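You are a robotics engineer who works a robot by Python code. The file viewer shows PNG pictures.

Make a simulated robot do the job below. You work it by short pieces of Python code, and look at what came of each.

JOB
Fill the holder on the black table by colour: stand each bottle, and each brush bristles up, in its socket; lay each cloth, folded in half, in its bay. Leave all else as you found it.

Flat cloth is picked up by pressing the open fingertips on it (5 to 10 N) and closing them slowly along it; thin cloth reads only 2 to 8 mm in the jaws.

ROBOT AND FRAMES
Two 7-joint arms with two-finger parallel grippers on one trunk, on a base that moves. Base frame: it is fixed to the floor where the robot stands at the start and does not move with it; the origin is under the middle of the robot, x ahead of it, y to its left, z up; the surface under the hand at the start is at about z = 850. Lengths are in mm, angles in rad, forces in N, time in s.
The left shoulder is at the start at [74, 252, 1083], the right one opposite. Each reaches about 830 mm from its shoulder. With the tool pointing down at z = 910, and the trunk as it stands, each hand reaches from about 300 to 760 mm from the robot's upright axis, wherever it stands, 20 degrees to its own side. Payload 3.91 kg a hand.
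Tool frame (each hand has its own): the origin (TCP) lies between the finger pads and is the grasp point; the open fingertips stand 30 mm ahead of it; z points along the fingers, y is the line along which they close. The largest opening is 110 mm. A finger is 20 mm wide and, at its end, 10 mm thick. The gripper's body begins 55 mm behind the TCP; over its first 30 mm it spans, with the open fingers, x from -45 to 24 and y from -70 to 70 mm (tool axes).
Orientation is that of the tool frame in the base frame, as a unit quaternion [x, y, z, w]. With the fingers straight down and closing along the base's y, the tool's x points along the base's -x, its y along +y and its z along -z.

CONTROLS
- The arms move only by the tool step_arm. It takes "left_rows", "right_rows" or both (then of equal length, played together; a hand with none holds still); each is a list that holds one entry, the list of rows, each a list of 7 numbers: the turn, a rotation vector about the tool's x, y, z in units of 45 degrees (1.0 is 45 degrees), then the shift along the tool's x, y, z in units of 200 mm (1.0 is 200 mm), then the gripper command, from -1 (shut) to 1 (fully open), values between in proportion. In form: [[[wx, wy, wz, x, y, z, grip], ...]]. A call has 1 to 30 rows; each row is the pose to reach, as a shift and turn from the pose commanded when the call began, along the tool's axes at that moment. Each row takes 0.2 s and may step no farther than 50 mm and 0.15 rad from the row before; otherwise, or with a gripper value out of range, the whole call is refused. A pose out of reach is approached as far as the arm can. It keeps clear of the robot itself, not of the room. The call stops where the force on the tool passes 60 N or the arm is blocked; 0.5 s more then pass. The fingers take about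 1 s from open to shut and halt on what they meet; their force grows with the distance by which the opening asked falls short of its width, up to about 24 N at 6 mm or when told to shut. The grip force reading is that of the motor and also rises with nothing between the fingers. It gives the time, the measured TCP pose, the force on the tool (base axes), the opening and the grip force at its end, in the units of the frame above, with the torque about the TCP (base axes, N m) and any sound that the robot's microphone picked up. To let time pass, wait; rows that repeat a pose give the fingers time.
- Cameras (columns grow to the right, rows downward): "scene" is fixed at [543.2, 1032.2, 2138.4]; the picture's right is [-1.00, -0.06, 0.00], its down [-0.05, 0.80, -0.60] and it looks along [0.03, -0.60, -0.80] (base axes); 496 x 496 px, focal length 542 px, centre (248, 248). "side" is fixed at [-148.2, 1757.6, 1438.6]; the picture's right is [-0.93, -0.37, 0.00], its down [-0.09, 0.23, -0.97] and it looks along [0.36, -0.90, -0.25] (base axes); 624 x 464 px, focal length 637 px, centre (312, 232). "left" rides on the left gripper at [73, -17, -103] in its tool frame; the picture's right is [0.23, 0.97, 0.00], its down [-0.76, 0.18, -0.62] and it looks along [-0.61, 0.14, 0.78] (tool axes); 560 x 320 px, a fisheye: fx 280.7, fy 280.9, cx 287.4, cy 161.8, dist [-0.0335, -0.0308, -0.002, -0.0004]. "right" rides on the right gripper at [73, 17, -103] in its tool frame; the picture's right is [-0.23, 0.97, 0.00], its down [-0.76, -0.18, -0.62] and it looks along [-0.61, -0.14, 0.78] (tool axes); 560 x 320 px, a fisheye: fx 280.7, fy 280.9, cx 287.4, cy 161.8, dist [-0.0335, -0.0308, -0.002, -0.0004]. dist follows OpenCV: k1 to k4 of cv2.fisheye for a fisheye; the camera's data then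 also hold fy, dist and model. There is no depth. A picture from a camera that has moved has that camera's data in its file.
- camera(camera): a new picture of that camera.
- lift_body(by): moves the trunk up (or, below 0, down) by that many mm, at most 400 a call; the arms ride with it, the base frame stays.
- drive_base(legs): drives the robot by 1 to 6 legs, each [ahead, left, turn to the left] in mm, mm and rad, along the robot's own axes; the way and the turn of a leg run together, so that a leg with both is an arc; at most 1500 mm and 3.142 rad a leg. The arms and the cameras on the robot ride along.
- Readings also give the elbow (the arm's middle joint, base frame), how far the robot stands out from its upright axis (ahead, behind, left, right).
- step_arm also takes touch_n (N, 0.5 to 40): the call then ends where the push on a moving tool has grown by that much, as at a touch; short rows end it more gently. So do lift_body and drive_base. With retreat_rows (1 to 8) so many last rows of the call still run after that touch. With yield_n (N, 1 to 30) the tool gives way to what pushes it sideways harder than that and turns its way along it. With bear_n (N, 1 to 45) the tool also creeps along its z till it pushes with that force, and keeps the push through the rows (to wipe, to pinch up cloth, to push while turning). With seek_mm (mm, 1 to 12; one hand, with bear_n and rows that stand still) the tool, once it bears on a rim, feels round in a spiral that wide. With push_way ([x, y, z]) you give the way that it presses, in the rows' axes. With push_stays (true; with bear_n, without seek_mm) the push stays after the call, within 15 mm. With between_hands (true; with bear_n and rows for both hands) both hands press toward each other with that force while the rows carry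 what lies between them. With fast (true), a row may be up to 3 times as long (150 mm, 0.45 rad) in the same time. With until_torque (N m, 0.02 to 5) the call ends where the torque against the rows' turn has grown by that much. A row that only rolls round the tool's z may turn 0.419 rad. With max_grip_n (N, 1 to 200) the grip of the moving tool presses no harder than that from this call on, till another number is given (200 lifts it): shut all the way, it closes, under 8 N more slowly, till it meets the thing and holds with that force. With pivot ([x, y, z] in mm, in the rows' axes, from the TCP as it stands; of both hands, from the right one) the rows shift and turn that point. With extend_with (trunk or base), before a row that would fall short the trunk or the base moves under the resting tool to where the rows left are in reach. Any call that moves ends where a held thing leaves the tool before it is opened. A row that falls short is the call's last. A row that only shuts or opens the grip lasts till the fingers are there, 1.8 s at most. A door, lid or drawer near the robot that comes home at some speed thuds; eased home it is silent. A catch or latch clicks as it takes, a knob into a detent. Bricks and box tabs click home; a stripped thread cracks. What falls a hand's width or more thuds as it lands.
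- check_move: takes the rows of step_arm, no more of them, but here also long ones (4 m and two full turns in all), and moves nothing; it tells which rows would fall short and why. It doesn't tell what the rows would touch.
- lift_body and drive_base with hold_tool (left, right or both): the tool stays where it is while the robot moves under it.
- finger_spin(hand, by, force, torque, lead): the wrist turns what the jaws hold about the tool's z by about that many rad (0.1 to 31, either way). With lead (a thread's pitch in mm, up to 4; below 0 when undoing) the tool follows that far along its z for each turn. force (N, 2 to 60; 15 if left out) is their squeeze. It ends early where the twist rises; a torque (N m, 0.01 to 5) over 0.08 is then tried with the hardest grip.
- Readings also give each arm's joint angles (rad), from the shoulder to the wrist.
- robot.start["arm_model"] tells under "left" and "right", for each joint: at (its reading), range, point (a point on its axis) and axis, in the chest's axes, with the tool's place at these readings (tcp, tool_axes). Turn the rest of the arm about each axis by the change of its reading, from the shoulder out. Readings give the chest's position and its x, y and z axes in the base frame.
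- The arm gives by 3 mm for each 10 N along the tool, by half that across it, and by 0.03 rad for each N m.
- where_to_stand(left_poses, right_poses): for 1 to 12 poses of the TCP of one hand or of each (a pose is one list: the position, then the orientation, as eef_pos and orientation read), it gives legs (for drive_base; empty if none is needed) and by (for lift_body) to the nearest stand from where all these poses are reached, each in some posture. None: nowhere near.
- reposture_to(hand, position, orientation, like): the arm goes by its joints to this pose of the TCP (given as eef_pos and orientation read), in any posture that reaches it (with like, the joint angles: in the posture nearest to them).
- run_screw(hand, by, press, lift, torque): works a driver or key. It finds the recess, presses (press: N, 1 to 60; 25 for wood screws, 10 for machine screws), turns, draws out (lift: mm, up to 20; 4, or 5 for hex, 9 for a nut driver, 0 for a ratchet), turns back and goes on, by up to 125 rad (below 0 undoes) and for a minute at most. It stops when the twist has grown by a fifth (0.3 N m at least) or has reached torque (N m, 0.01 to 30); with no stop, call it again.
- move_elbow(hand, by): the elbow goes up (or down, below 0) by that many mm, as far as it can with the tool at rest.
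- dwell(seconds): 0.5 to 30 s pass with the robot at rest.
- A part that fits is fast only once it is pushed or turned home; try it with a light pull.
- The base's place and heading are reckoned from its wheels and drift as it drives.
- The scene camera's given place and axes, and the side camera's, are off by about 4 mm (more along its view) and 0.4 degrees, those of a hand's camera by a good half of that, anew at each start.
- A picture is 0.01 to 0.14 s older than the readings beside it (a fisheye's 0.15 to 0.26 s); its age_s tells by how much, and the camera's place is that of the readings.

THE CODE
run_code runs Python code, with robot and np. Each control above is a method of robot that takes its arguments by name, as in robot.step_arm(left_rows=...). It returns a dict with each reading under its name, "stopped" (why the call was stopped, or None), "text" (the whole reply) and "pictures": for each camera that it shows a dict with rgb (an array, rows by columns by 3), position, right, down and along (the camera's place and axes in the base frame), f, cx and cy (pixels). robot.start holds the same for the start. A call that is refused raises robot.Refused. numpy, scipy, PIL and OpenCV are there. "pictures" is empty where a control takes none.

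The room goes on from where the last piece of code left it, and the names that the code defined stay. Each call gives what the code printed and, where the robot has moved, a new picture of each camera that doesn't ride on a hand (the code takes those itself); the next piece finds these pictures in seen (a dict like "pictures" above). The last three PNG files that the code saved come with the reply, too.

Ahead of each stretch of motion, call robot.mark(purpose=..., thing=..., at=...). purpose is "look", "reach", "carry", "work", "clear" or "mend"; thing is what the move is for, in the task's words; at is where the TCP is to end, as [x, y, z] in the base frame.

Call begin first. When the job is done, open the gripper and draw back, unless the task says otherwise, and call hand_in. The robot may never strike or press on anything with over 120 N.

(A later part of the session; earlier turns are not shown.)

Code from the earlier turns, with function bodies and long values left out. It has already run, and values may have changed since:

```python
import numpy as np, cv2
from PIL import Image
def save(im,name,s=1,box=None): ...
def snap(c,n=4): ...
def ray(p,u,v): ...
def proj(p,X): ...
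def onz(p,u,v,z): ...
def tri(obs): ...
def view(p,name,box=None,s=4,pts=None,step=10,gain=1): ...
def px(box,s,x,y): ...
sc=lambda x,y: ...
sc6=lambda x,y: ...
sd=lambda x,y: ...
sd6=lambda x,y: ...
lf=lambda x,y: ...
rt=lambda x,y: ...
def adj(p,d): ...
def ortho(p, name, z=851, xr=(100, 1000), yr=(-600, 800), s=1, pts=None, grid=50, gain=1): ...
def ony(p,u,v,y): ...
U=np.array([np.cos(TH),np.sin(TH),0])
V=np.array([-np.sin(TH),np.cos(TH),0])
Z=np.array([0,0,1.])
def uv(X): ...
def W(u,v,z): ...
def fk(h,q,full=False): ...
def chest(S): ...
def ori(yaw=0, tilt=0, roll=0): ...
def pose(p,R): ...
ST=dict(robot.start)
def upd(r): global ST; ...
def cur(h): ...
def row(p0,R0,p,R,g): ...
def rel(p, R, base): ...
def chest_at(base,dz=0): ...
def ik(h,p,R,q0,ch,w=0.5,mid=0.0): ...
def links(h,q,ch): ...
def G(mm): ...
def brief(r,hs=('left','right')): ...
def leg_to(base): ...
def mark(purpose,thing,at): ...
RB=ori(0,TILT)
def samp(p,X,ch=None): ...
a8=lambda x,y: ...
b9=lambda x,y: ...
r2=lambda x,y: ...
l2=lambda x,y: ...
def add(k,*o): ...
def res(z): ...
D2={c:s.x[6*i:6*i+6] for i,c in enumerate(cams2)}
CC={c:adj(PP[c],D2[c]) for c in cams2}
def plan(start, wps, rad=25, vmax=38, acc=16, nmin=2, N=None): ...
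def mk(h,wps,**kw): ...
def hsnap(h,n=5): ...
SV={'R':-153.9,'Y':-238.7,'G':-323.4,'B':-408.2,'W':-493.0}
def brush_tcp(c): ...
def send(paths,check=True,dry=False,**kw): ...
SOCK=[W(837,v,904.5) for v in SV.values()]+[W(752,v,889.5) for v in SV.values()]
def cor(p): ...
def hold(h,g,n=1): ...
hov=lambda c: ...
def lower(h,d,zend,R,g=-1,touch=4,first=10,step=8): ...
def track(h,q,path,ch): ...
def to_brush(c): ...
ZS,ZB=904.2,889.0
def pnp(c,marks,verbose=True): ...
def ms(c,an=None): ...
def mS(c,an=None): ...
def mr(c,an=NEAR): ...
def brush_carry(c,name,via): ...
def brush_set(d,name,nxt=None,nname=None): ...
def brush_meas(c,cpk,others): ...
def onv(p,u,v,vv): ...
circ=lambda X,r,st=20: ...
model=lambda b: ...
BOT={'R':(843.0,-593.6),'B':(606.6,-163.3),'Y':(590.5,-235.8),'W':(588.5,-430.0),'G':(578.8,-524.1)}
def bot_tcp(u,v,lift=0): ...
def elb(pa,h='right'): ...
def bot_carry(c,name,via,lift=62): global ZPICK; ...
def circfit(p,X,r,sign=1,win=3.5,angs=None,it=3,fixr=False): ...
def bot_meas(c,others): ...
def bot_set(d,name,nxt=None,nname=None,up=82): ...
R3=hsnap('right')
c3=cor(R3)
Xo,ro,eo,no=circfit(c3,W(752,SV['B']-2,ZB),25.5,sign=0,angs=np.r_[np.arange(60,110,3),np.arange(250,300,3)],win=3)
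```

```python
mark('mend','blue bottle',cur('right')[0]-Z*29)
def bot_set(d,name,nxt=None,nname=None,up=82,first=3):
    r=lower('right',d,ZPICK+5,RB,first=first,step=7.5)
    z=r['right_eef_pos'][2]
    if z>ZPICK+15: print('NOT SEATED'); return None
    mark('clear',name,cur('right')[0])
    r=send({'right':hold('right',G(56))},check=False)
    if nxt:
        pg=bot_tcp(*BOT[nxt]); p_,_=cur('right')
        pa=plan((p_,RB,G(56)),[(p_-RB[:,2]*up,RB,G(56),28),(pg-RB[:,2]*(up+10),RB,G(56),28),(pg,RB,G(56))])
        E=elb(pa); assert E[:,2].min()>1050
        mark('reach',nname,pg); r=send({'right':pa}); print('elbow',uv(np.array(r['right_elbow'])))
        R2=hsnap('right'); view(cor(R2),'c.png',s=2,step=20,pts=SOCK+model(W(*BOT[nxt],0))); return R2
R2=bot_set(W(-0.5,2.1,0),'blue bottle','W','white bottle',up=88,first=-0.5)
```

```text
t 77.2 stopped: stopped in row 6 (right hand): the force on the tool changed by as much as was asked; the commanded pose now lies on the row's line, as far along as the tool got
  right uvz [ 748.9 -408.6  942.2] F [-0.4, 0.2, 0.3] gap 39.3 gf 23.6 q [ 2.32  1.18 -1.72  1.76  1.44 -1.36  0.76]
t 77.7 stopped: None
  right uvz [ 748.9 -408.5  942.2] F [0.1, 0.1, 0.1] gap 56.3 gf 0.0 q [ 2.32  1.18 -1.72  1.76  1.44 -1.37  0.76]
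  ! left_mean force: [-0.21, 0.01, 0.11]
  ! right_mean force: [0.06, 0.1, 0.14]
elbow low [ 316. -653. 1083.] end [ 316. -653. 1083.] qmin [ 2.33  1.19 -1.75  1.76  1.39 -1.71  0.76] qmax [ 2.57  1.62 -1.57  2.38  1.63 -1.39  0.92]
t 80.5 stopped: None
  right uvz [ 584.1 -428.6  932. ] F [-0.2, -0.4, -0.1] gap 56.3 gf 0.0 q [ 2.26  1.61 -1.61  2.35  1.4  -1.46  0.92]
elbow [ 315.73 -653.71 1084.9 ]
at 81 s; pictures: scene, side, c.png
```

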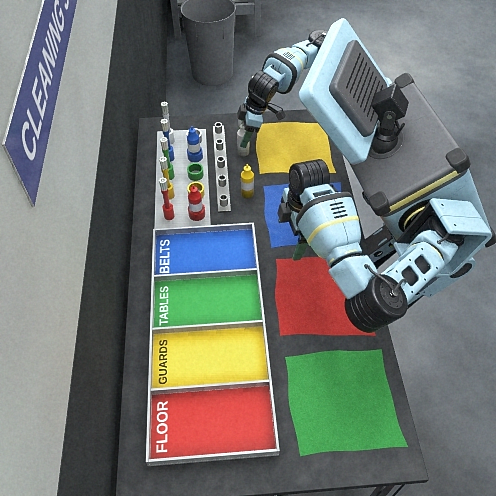

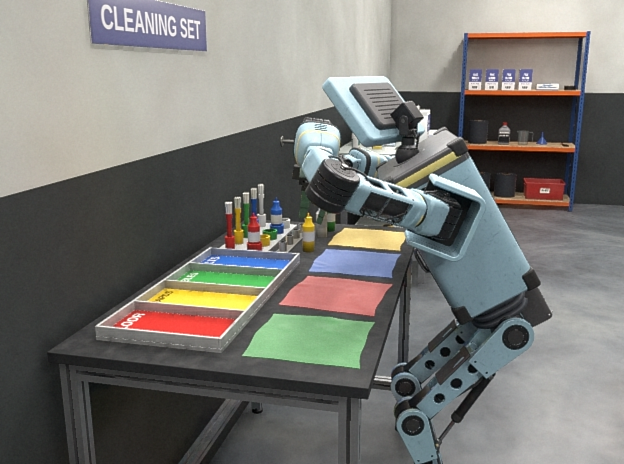

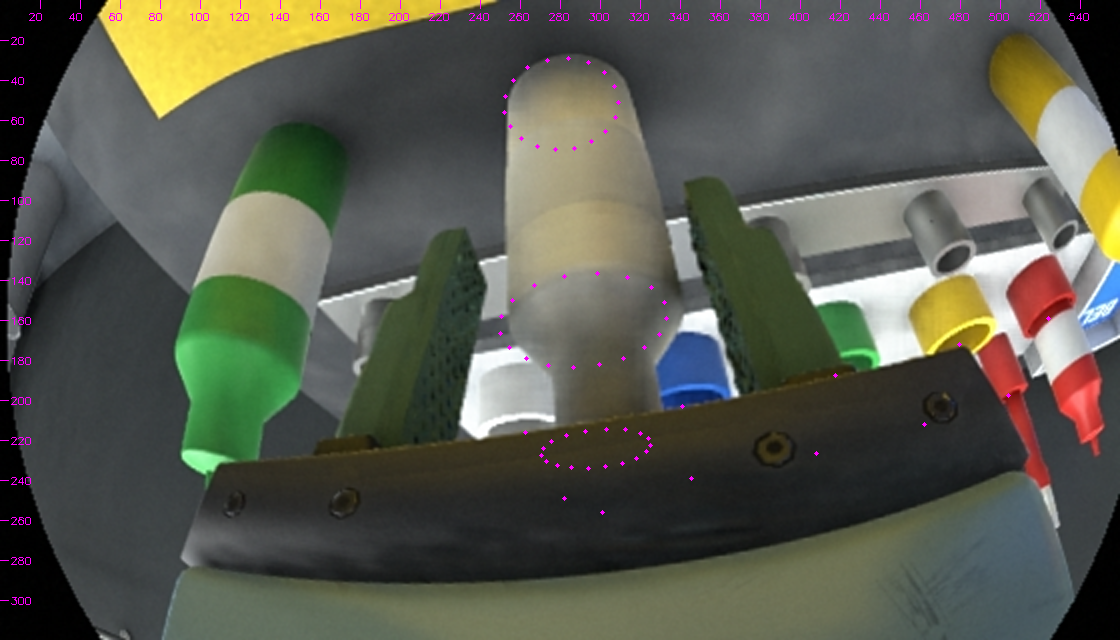

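```python
def bot_carry(c,name,via,lift=70,bias=(0,-0.5)):
    global ZPICK
    p_,_=cur('right'); ZPICK=p_[2]
    r=send({'right':hold('right',-1)},check=False)
    assert 34<r['right_finger_gap']<43
    ph=bot_tcp(752,SV[c],49)+W(*bias,0)
    mark('carry',name,ph-Z*40)
    pa=mk('right',[(p_+Z*lift,RB,-1,30)]+[(W(u,v,p_[2]+lift),RB,-1,40) for u,v in via]+[(ph+Z*24,RB,-1,16),(ph+Z*1.5,RB,-1)])+[(ph,RB,-1)]
    E=elb(pa); assert E[:,2].min()>1050
    return send({'right':pa})
r=bot_carry('W','white bottle',[(690,-488)])
d=bot_meas('W',['G','Y'])
```

```text
t 81.5 stopped: None
  right uvz [ 584.1 -428.4  932.1] F [0.2, 0.1, -0.1] gap 39.5 gf 24.3 q [ 2.26  1.61 -1.61  2.35  1.4  -1.46  0.92]
  ! left_mean force: [0.0, -0.08, 0.3]
  ! right_mean force: [0.15, 0.15, 0.16]
elbow low [ 317. -653. 1086.] end [ 412. -615. 1105.] qmin [ 2.28  1.29 -1.59  1.63  1.42 -1.63  0.51] qmax [ 2.37  1.61 -1.49  2.35  1.55 -1.48  0.92]
t 83.8 stopped: None
  right uvz [ 748.3 -491.4  981.3] F [0.0, -0.2, -1.0] gap 39.5 gf 23.8 q [ 2.23  1.3  -1.5   1.64  1.46 -1.48  0.5 ]
guess [ 750.72 -494.06  899.3 ] hole [ 752.2  -493.07  889.  ] 0.07 41 foot [ 753.03 -492.62  899.3 ] 0.09 31 move [-0.83 -0.45]
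  label edge 32 [ 754.35 -496.71  931.3 ] 0.64 move [-2.15  3.64]
  label edge 65 [ 755.76 -497.3   964.3 ] 0.56 move [-3.56  4.23]
at 84 s; pictures: scene, side, a.png, b.png
```

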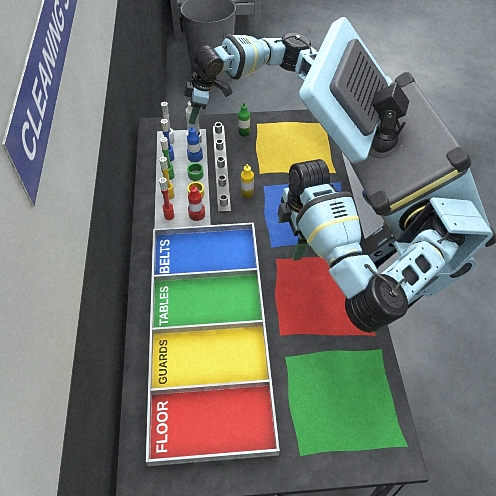

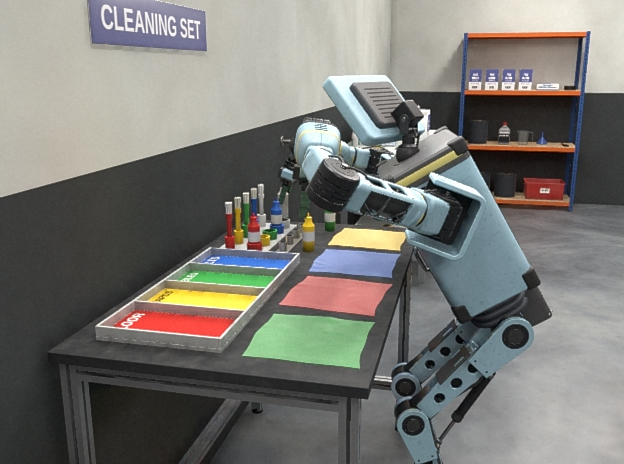

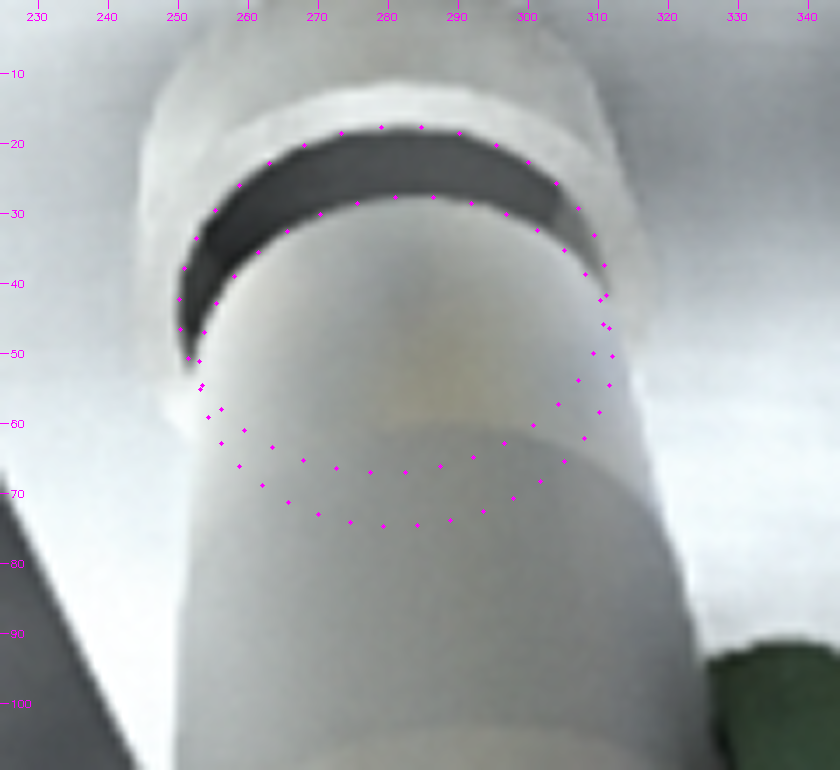

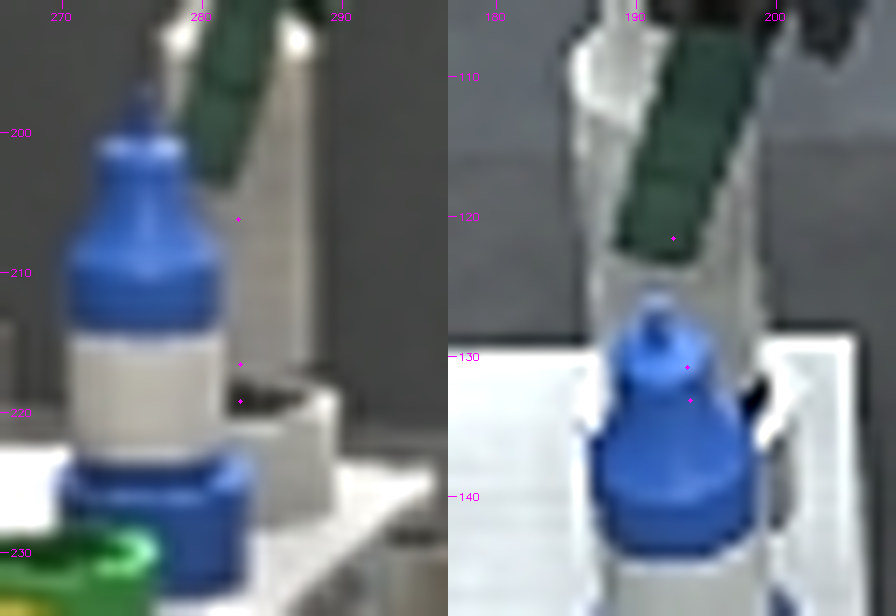

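```python
R2=bot_set(W(-1.0,-0.4,0),'white bottle','G','green bottle',up=88)
```

```text
t 86.4 stopped: stopped in row 7 (right hand): the force on the tool changed by as much as was asked; the commanded pose now lies on the row's line, as far along as the tool got
  right uvz [ 746.6 -492.2  941.4] F [0.5, -0.3, 0.2] gap 39.5 gf 24.4 q [ 2.14  1.32 -1.51  1.66  1.43 -1.39  0.53]
t 87.0 stopped: None
  right uvz [ 746.5 -492.1  941.4] F [0.0, 0.1, 0.0] gap 56.5 gf 0.0 q [ 2.14  1.32 -1.51  1.66  1.43 -1.39  0.53]
  ! left_mean force: [-0.3, 0.25, 0.09]
  ! right_mean force: [0.13, 0.02, 0.17]
elbow low [ 238. -661. 1077.] end [ 242. -662. 1079.] qmin [ 2.16  1.32 -1.59  1.67  1.44 -1.7   0.53] qmax [ 2.35  1.85 -1.36  2.25  1.62 -1.41  0.59]
t 89.9 stopped: None
  right uvz [ 574.5 -522.4  933. ] F [0.2, -0.2, 0.0] gap 56.5 gf 0.1 q [ 2.21  1.83 -1.56  2.22  1.45 -1.41  0.57]
elbow [ 242.9  -661.94 1081.2 ]
at 90 s; pictures: scene, side, c.png
```

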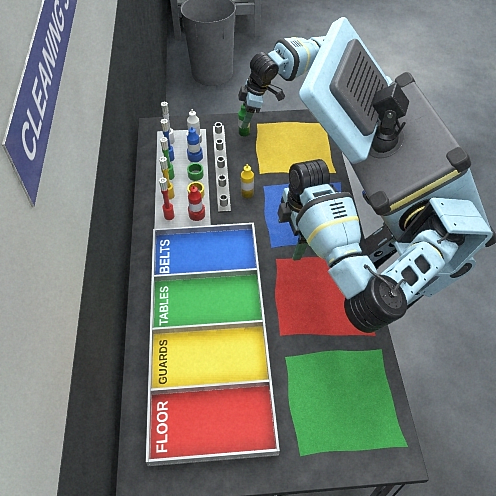

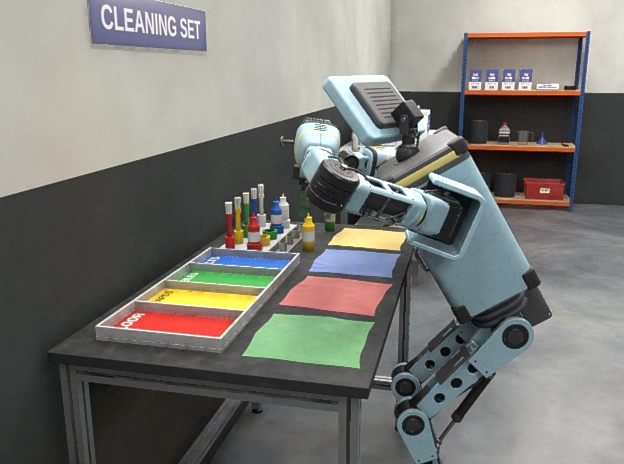

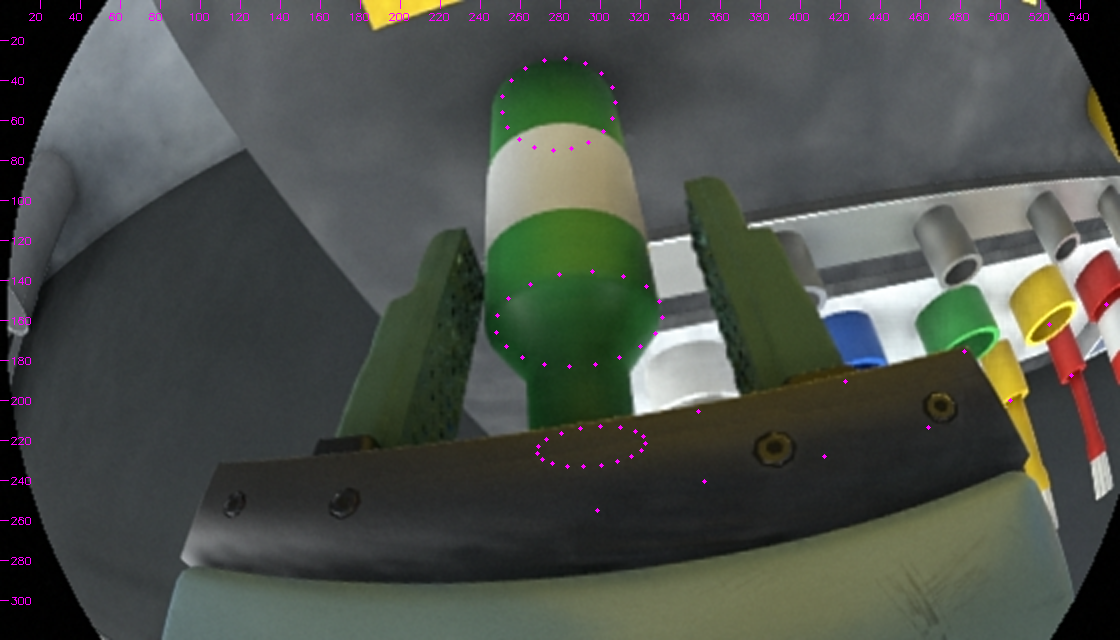

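```python
def bot_carry(c,name,via,lift=70,bias=(0,-0.5),shift=None):
    global ZPICK
    p_,_=cur('right'); ZPICK=p_[2]
    if shift is None: r=send({'right':hold('right',-1)},check=False)
    else: p_=p_+shift; r=send({'right':[(p_,RB,G(52)),(p_,RB,-1)]},check=False)
    assert 34<r['right_finger_gap']<43
    ph=bot_tcp(752,SV[c],49)+W(*bias,0)
    mark('carry',name,ph-Z*40)
    pa=mk('right',[(p_+Z*lift,RB,-1,30)]+[(W(u,v,p_[2]+lift),RB,-1,40) for u,v in via]+[(ph+Z*24,RB,-1,16),(ph+Z*1.5,RB,-1)])+[(ph,RB,-1)]
    E=elb(pa); assert E[:,2].min()>1050
    return send({'right':pa})
r=bot_carry('G','green bottle',[(675,-335)],shift=W(0,-2.5,0),bias=(-0.7,0))
d=bot_meas('G',['Y'])
```

```text
t 90.6 stopped: None
  right uvz [ 574.5 -525.3  932.6] F [0.0, -0.4, -0.1] gap 39.3 gf 24.1 q [ 2.21  1.84 -1.56  2.22  1.45 -1.4   0.56]
elbow low [ 242. -662. 1081.] end [ 489. -552. 1110.] qmin [ 2.21  1.   -1.54  1.76  1.41 -1.63  0.56] qmax [ 2.29  1.84 -1.41  2.22  1.56 -1.44  1.02]
t 93.6 stopped: None
  right uvz [ 747.2 -322.   980.7] F [0.1, -0.2, -1.1] gap 39.3 gf 23.6 q [ 2.22  1.   -1.51  1.78  1.41 -1.53  0.94]
guess [ 752.2  -323.88  897.7 ] hole [ 751.97 -323.37  889.  ] 0.11 34 foot [ 753.6  -323.19  897.7 ] 0.14 26 move [-1.64 -0.18]
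  label edge 32 [ 756.57 -323.69  929.7 ] 0.1 move [-4.6   0.33]
  label edge 65 [ 757.22 -323.71  962.7 ] 0.15 move [-5.26  0.34]
at 94 s; pictures: scene, side, a.png, b.png
```

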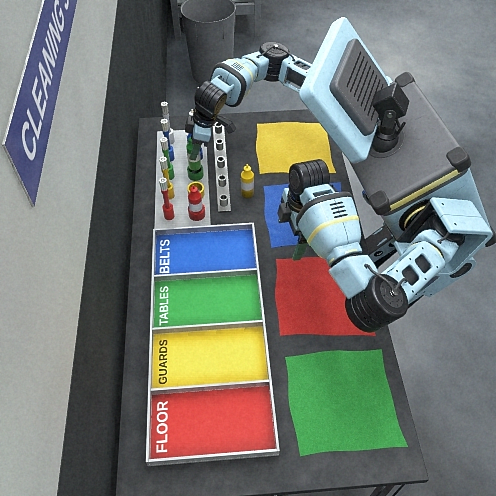

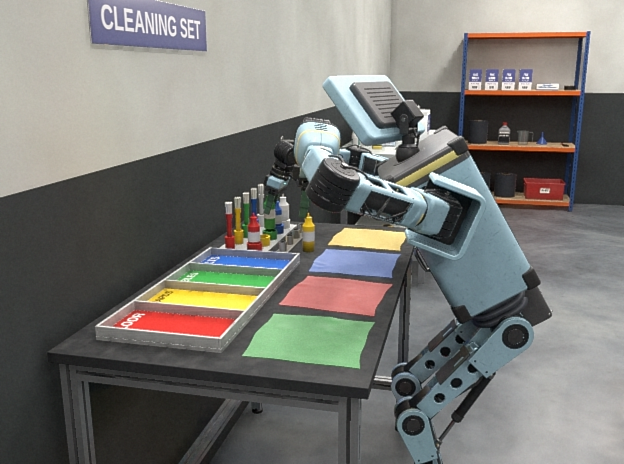

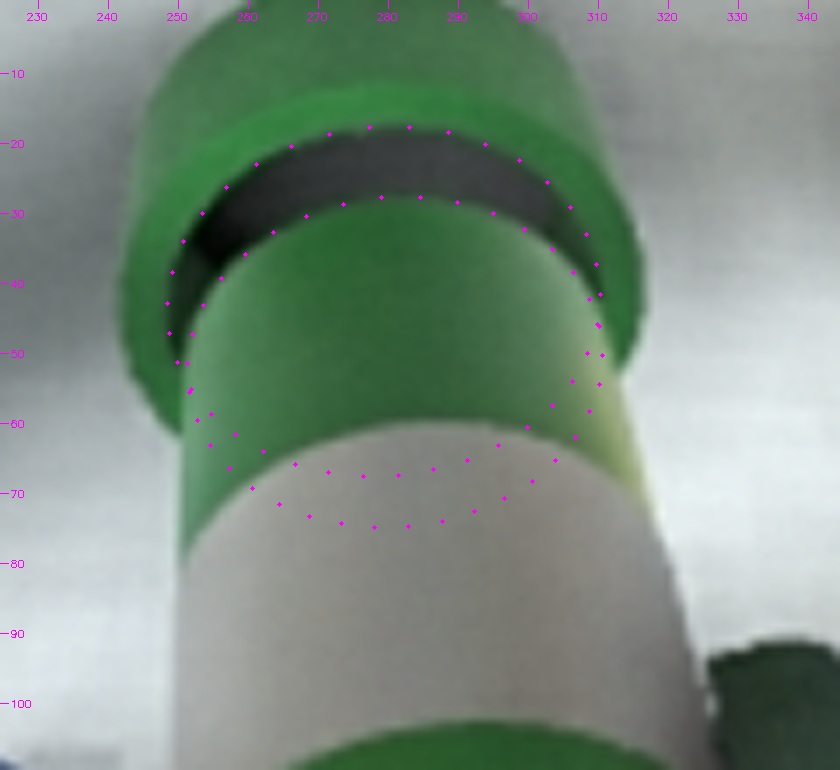

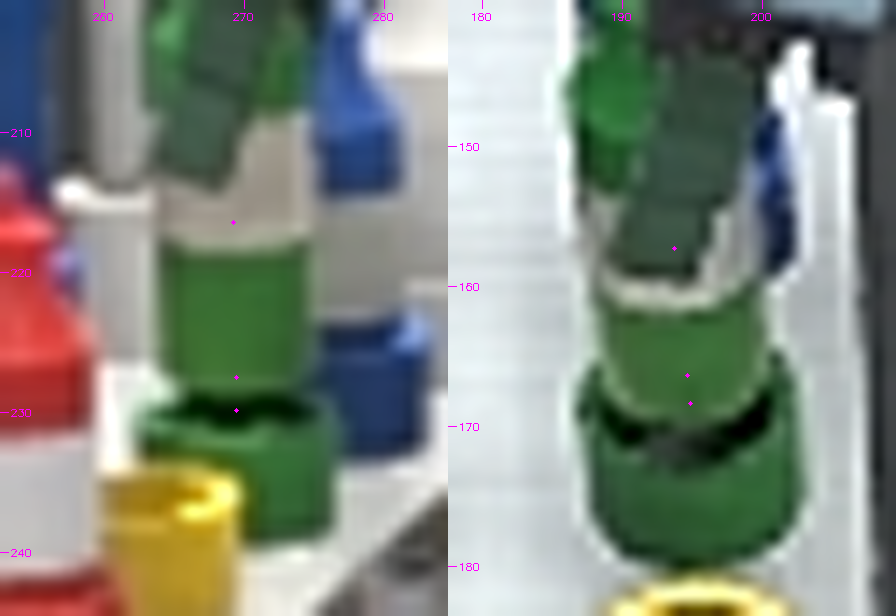

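```python
R2=bot_set(W(-1.3,-0.1,0),'green bottle','Y','yellow bottle',up=90)
```

```text
t 96.2 stopped: stopped in row 7 (right hand): the force on the tool changed by as much as was asked; the commanded pose now lies on the row's line, as far along as the tool got
  right uvz [ 746.2 -321.3  941.6] F [-0.2, 0.1, 0.3] gap 39.3 gf 23.8 q [ 2.15  1.01 -1.52  1.79  1.36 -1.47  0.96]
t 96.8 stopped: None
  right uvz [ 746.2 -321.2  941.5] F [0.0, -0.1, -0.1] gap 56.3 gf 0.1 q [ 2.15  1.01 -1.52  1.79  1.36 -1.47  0.96]
  ! left_mean force: [-0.1, -0.04, 0.18]
  ! right_mean force: [-0.1, -0.05, 0.2]
elbow low [ 486. -556. 1100.] end [ 499. -541. 1101.] qmin [ 2.16  0.95 -1.54  1.8   1.34 -1.74  0.96] qmax [ 2.36  1.04 -1.4   2.38  1.62 -1.49  1.59]
t 99.5 stopped: None
  right uvz [ 585.6 -235.7  931.2] F [0.0, -0.3, 0.1] gap 56.3 gf 0.1 q [ 2.15  0.96 -1.53  2.36  1.33 -1.61  1.56]
elbow [ 498.1 -541.9 1098.1]
at 99 s; pictures: scene, side, c.png
```

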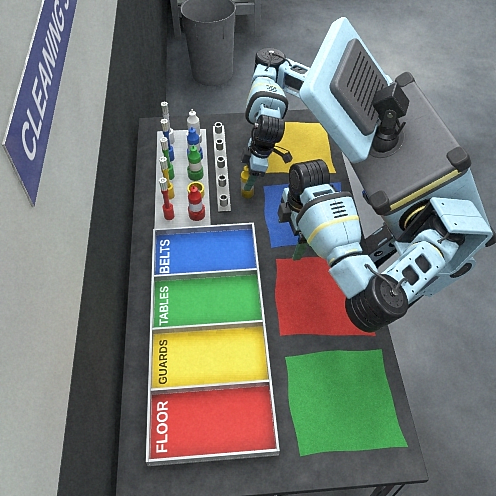

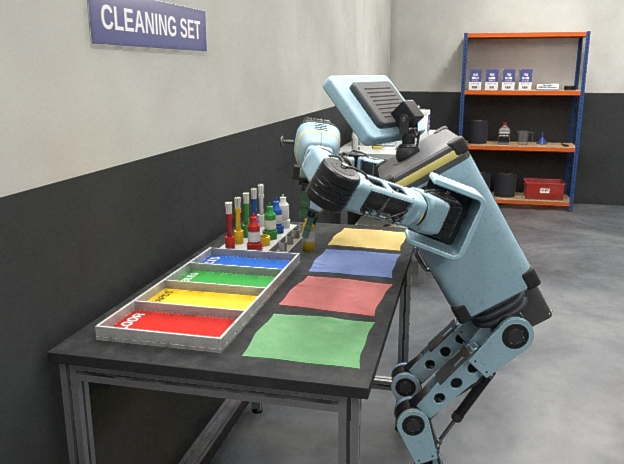

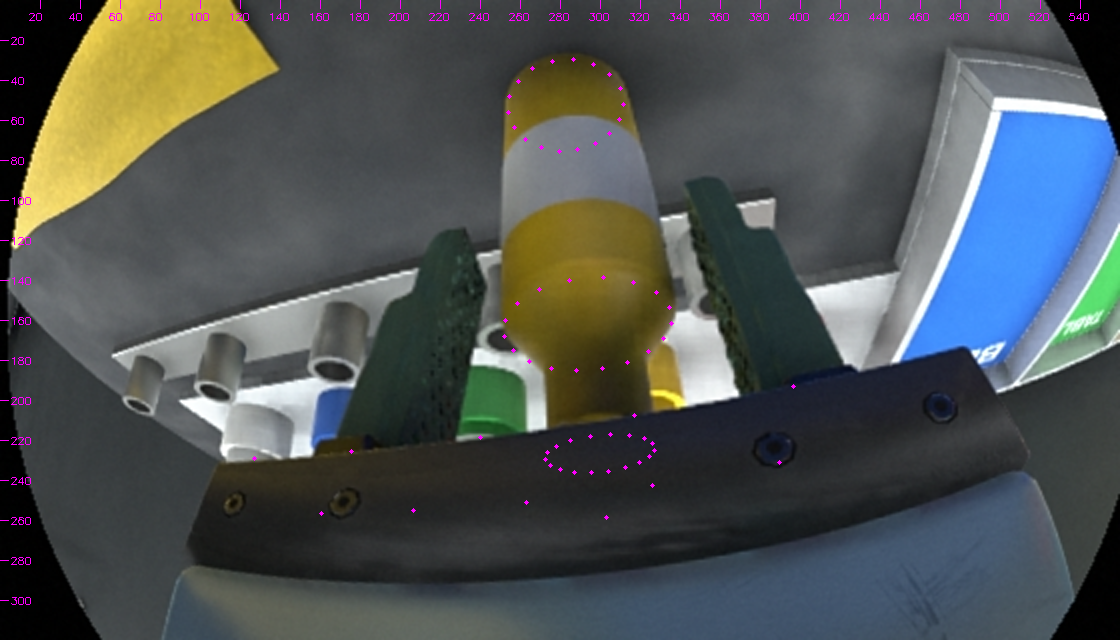

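```python
r=bot_carry('Y','yellow bottle',[],bias=(0,0))
d=bot_meas('Y',[])
```

```text
t 100.0 stopped: None
  right uvz [ 585.6 -235.5  931.3] F [-0.1, -0.3, 0.0] gap 39.5 gf 24.2 q [ 2.15  0.96 -1.53  2.36  1.33 -1.61  1.56]
  ! left_mean force: [-0.32, 0.06, 0.42]
  ! right_mean force: [-0.14, 0.06, 0.18]
elbow low [ 498. -542. 1102.] end [ 529. -497. 1116.] qmin [ 2.17  0.79 -1.51  1.72  1.36 -1.69  1.09] qmax [ 2.27  0.96 -1.44  2.36  1.51 -1.57  1.55]
t 102.5 stopped: None
  right uvz [ 747.8 -238.1  981.5] F [-0.1, -0.4, -1.3] gap 39.5 gf 24.2 q [ 2.22  0.8  -1.5   1.73  1.4  -1.56  1.1 ]
guess [ 751.43 -240.86  900.3 ] hole [ 751.94 -238.71  889.  ] 0.05 41 foot [ 752.43 -239.01  900.3 ] 0.08 31 move [-0.49  0.3 ]
  label edge 32 [ 755.43 -240.12  932.3 ] 0.11 move [-3.49  1.41]
  label edge 65 [ 756.28 -240.86  965.3 ] 0.13 move [-4.34  2.16]
at 102 s; pictures: scene, side, a.png, b.png
```

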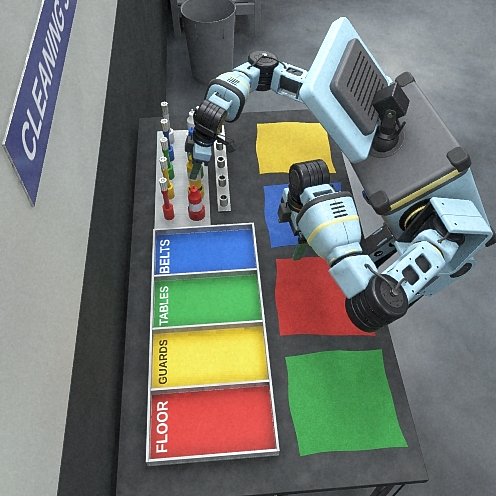

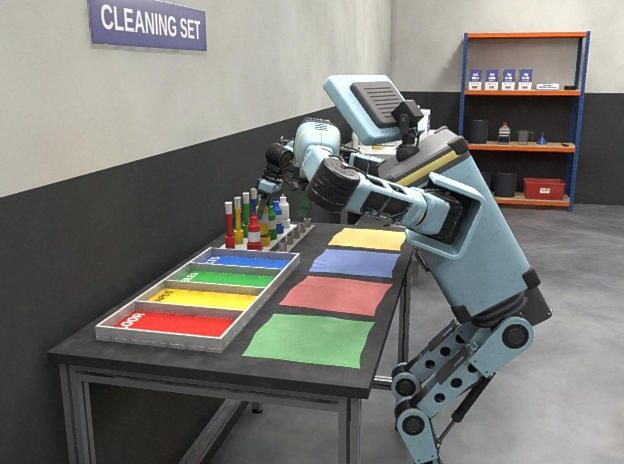

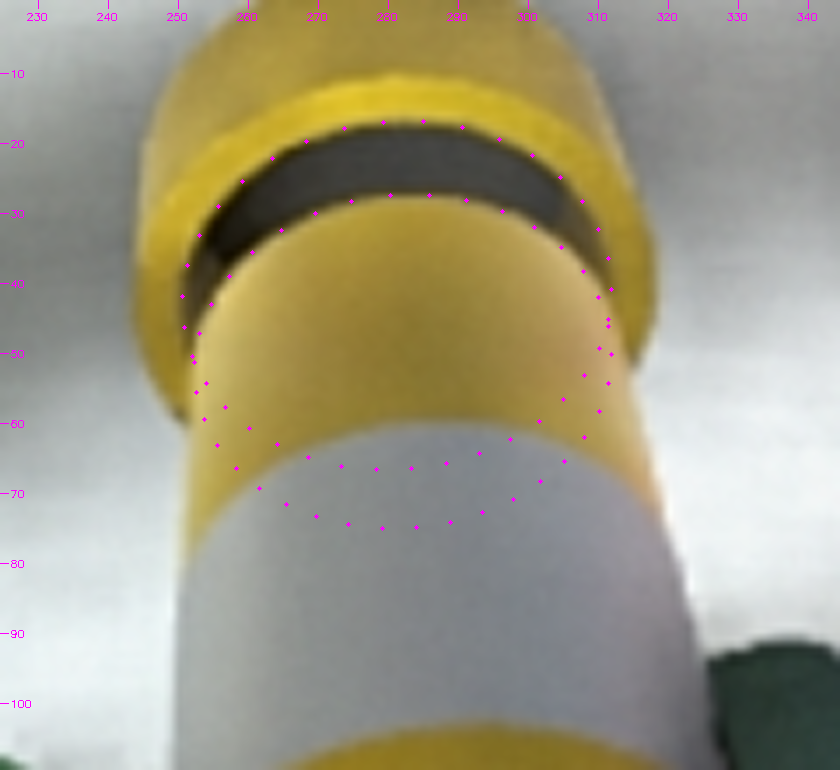

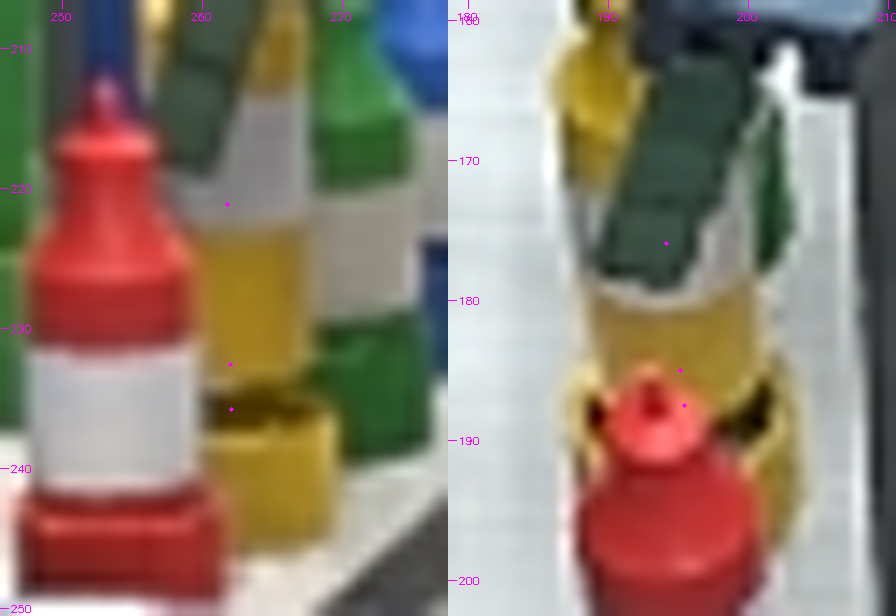

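```python
bot_set(W(-0.5,0.3,0),'yellow bottle')
Sc=adj(snap('scene',10),D2['scene'])
def orth(p,name,z=851,ur=(240,900),vr=(-620,680),s=1,pts=None,grid=50,gain=1):
    us=np.arange(ur[1],ur[0],-1/s); vs=np.arange(vr[1],vr[0],-1/s)
    Gd=us[:,None,None]*U+vs[None,:,None]*V+Z*z
    q=proj(p,Gd).astype(np.float32); a=cv2.remap(p['rgb'],q[...,0],q[...,1],cv2.INTER_CUBIC)
    raw=a.copy(); a=np.clip(a.astype(float)*gain,0,255).astype(np.uint8)
    if name:
        for x in range(-(-int(ur[0])//grid)*grid,int(ur[1]),grid):
            r=int((ur[1]-x)*s); a[r:r+1,::6]=(255,0,255); cv2.putText(a,str(x),(2,r-2),0,.4,(255,0,255),1)
        for y in range(-(-int(vr[0])//grid)*grid,int(vr[1]),grid):
            c=int((vr[1]-y)*s); a[::6,c:c+1]=(255,0,255); cv2.putText(a,str(y),(c+2,12),0,.4,(255,0,255),1)
        if pts is not None:
            for q in pts: q=uv(q); cv2.circle(a,(int((vr[1]-q[1])*s),int((ur[1]-q[0])*s)),3,(0,255,255),-1)
        Image.fromarray(a).save(name)
    return raw
_=orth(Sc,'a.png',s=1.2)
_=orth(CC['scene'],'b.png',z=883,ur=(550,910),vr=(-120,620),s=2)
```

```text
t 105.1 stopped: stopped in row 7 (right hand): the force on the tool changed by as much as was asked; the commanded pose now lies on the row's line, as far along as the tool got
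  right uvz [ 747.5 -237.6  940.5] F [-0.2, -0.2, 0.3] gap 39.5 gf 23.8 q [ 2.14  0.81 -1.52  1.75  1.32 -1.5   1.12]
t 105.7 stopped: None
  right uvz [ 747.5 -237.5  940.5] F [-0.1, 0.0, 0.4] gap 56.5 gf 0.0 q [ 2.14  0.81 -1.52  1.75  1.32 -1.5   1.12]
  ! left_mean force: [-0.1, 0.2, 0.15]
  ! right_mean force: [-0.16, 0.03, 0.24]
at 106 s; pictures: scene, side, a.png, b.png
```

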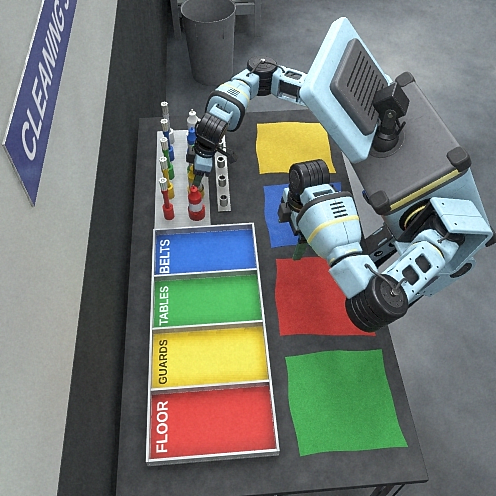

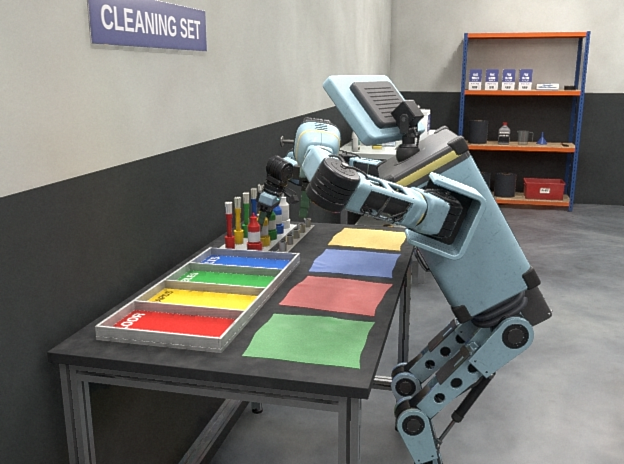

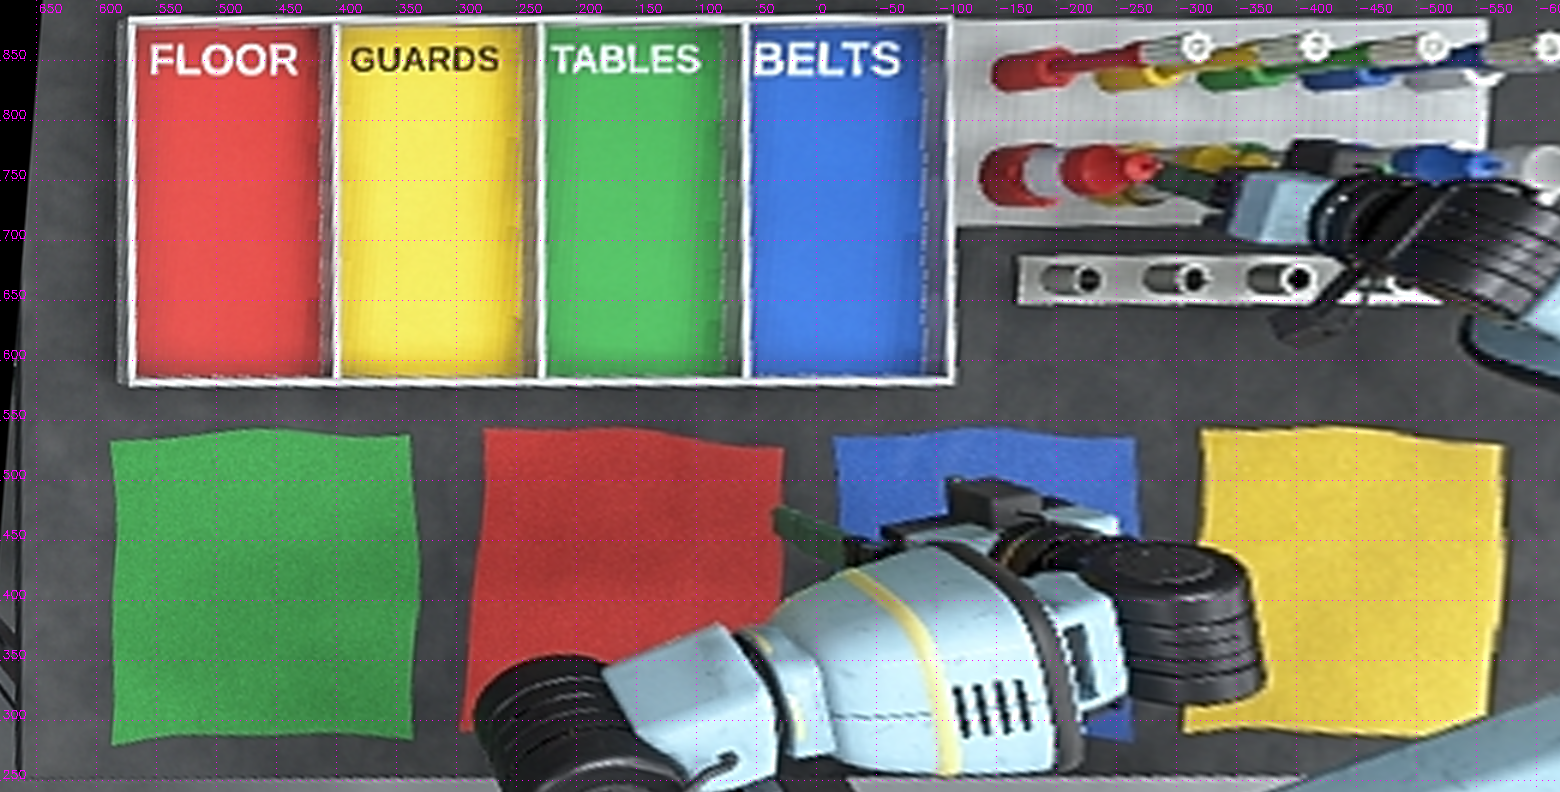

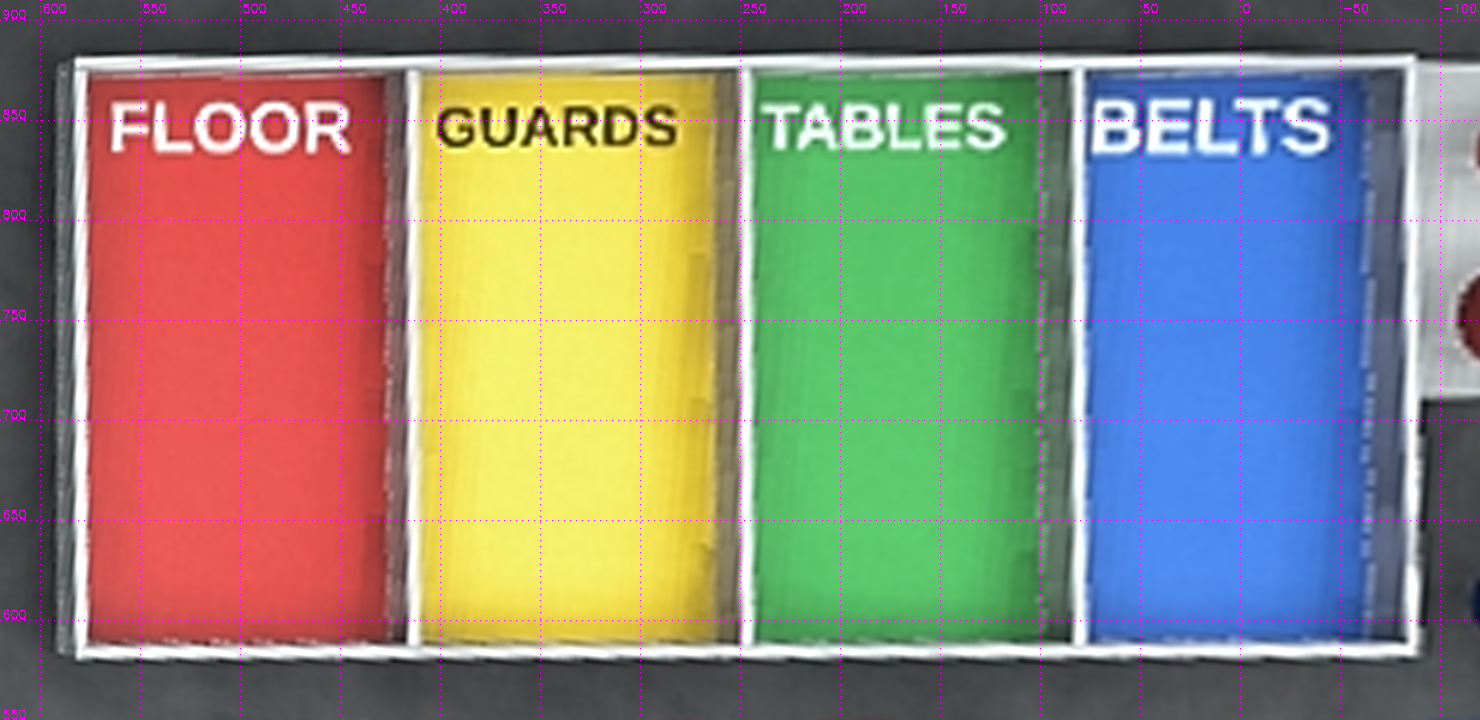

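```python
Sd=adj(snap('side',8),D2['side'])
view(Sd,'a.png',(310,300,560,464),5,step=20,gain=1.4)
view(CC['scene'],'b.png',(350,250,496,496),4,step=20,gain=1.4)
print('foot toe (start)',onz(CC['scene'],412,396,30),onz(CC['scene'],418,392,30),onz(CC['scene'],414,375,30))
print('far right leg foot',uv(onz(CC['side'],400,430,0)))
for vv in (640,620,600):
    print(vv,[onv(CC['side'],u,v,vv).round(0).tolist() for u,v in [(338,440),(360,440),(60,440),(90,440)]])
print('table corners',uv(onz(CC['side'],48,351,850)),uv(onz(CC['side'],369.5,388.5,850)),uv(onz(CC['right'],186,22,850)))
```

```text
foot toe (start) [-68.07 157.39  30.  ] [-94.4  138.98  30.  ] [-87.32  66.04  30.  ]
far right leg foot [ 288.87 -598.32    0.  ]
640 [[312.0, 640.0, 714.0], [268.0, 640.0, 721.0], [957.0, 640.0, 618.0], [880.0, 640.0, 629.0]]
620 [[316.0, 620.0, 701.0], [271.0, 620.0, 708.0], [973.0, 620.0, 603.0], [894.0, 620.0, 615.0]]
600 [[320.0, 600.0, 688.0], [274.0, 600.0, 695.0], [988.0, 600.0, 588.0], [908.0, 600.0, 600.0]]
table corners [944.91 664.07 850.  ] [247.85 665.25 850.  ] [ 254.87 -638.83  850.  ]
at 106 s; pictures: a.png, b.png
```

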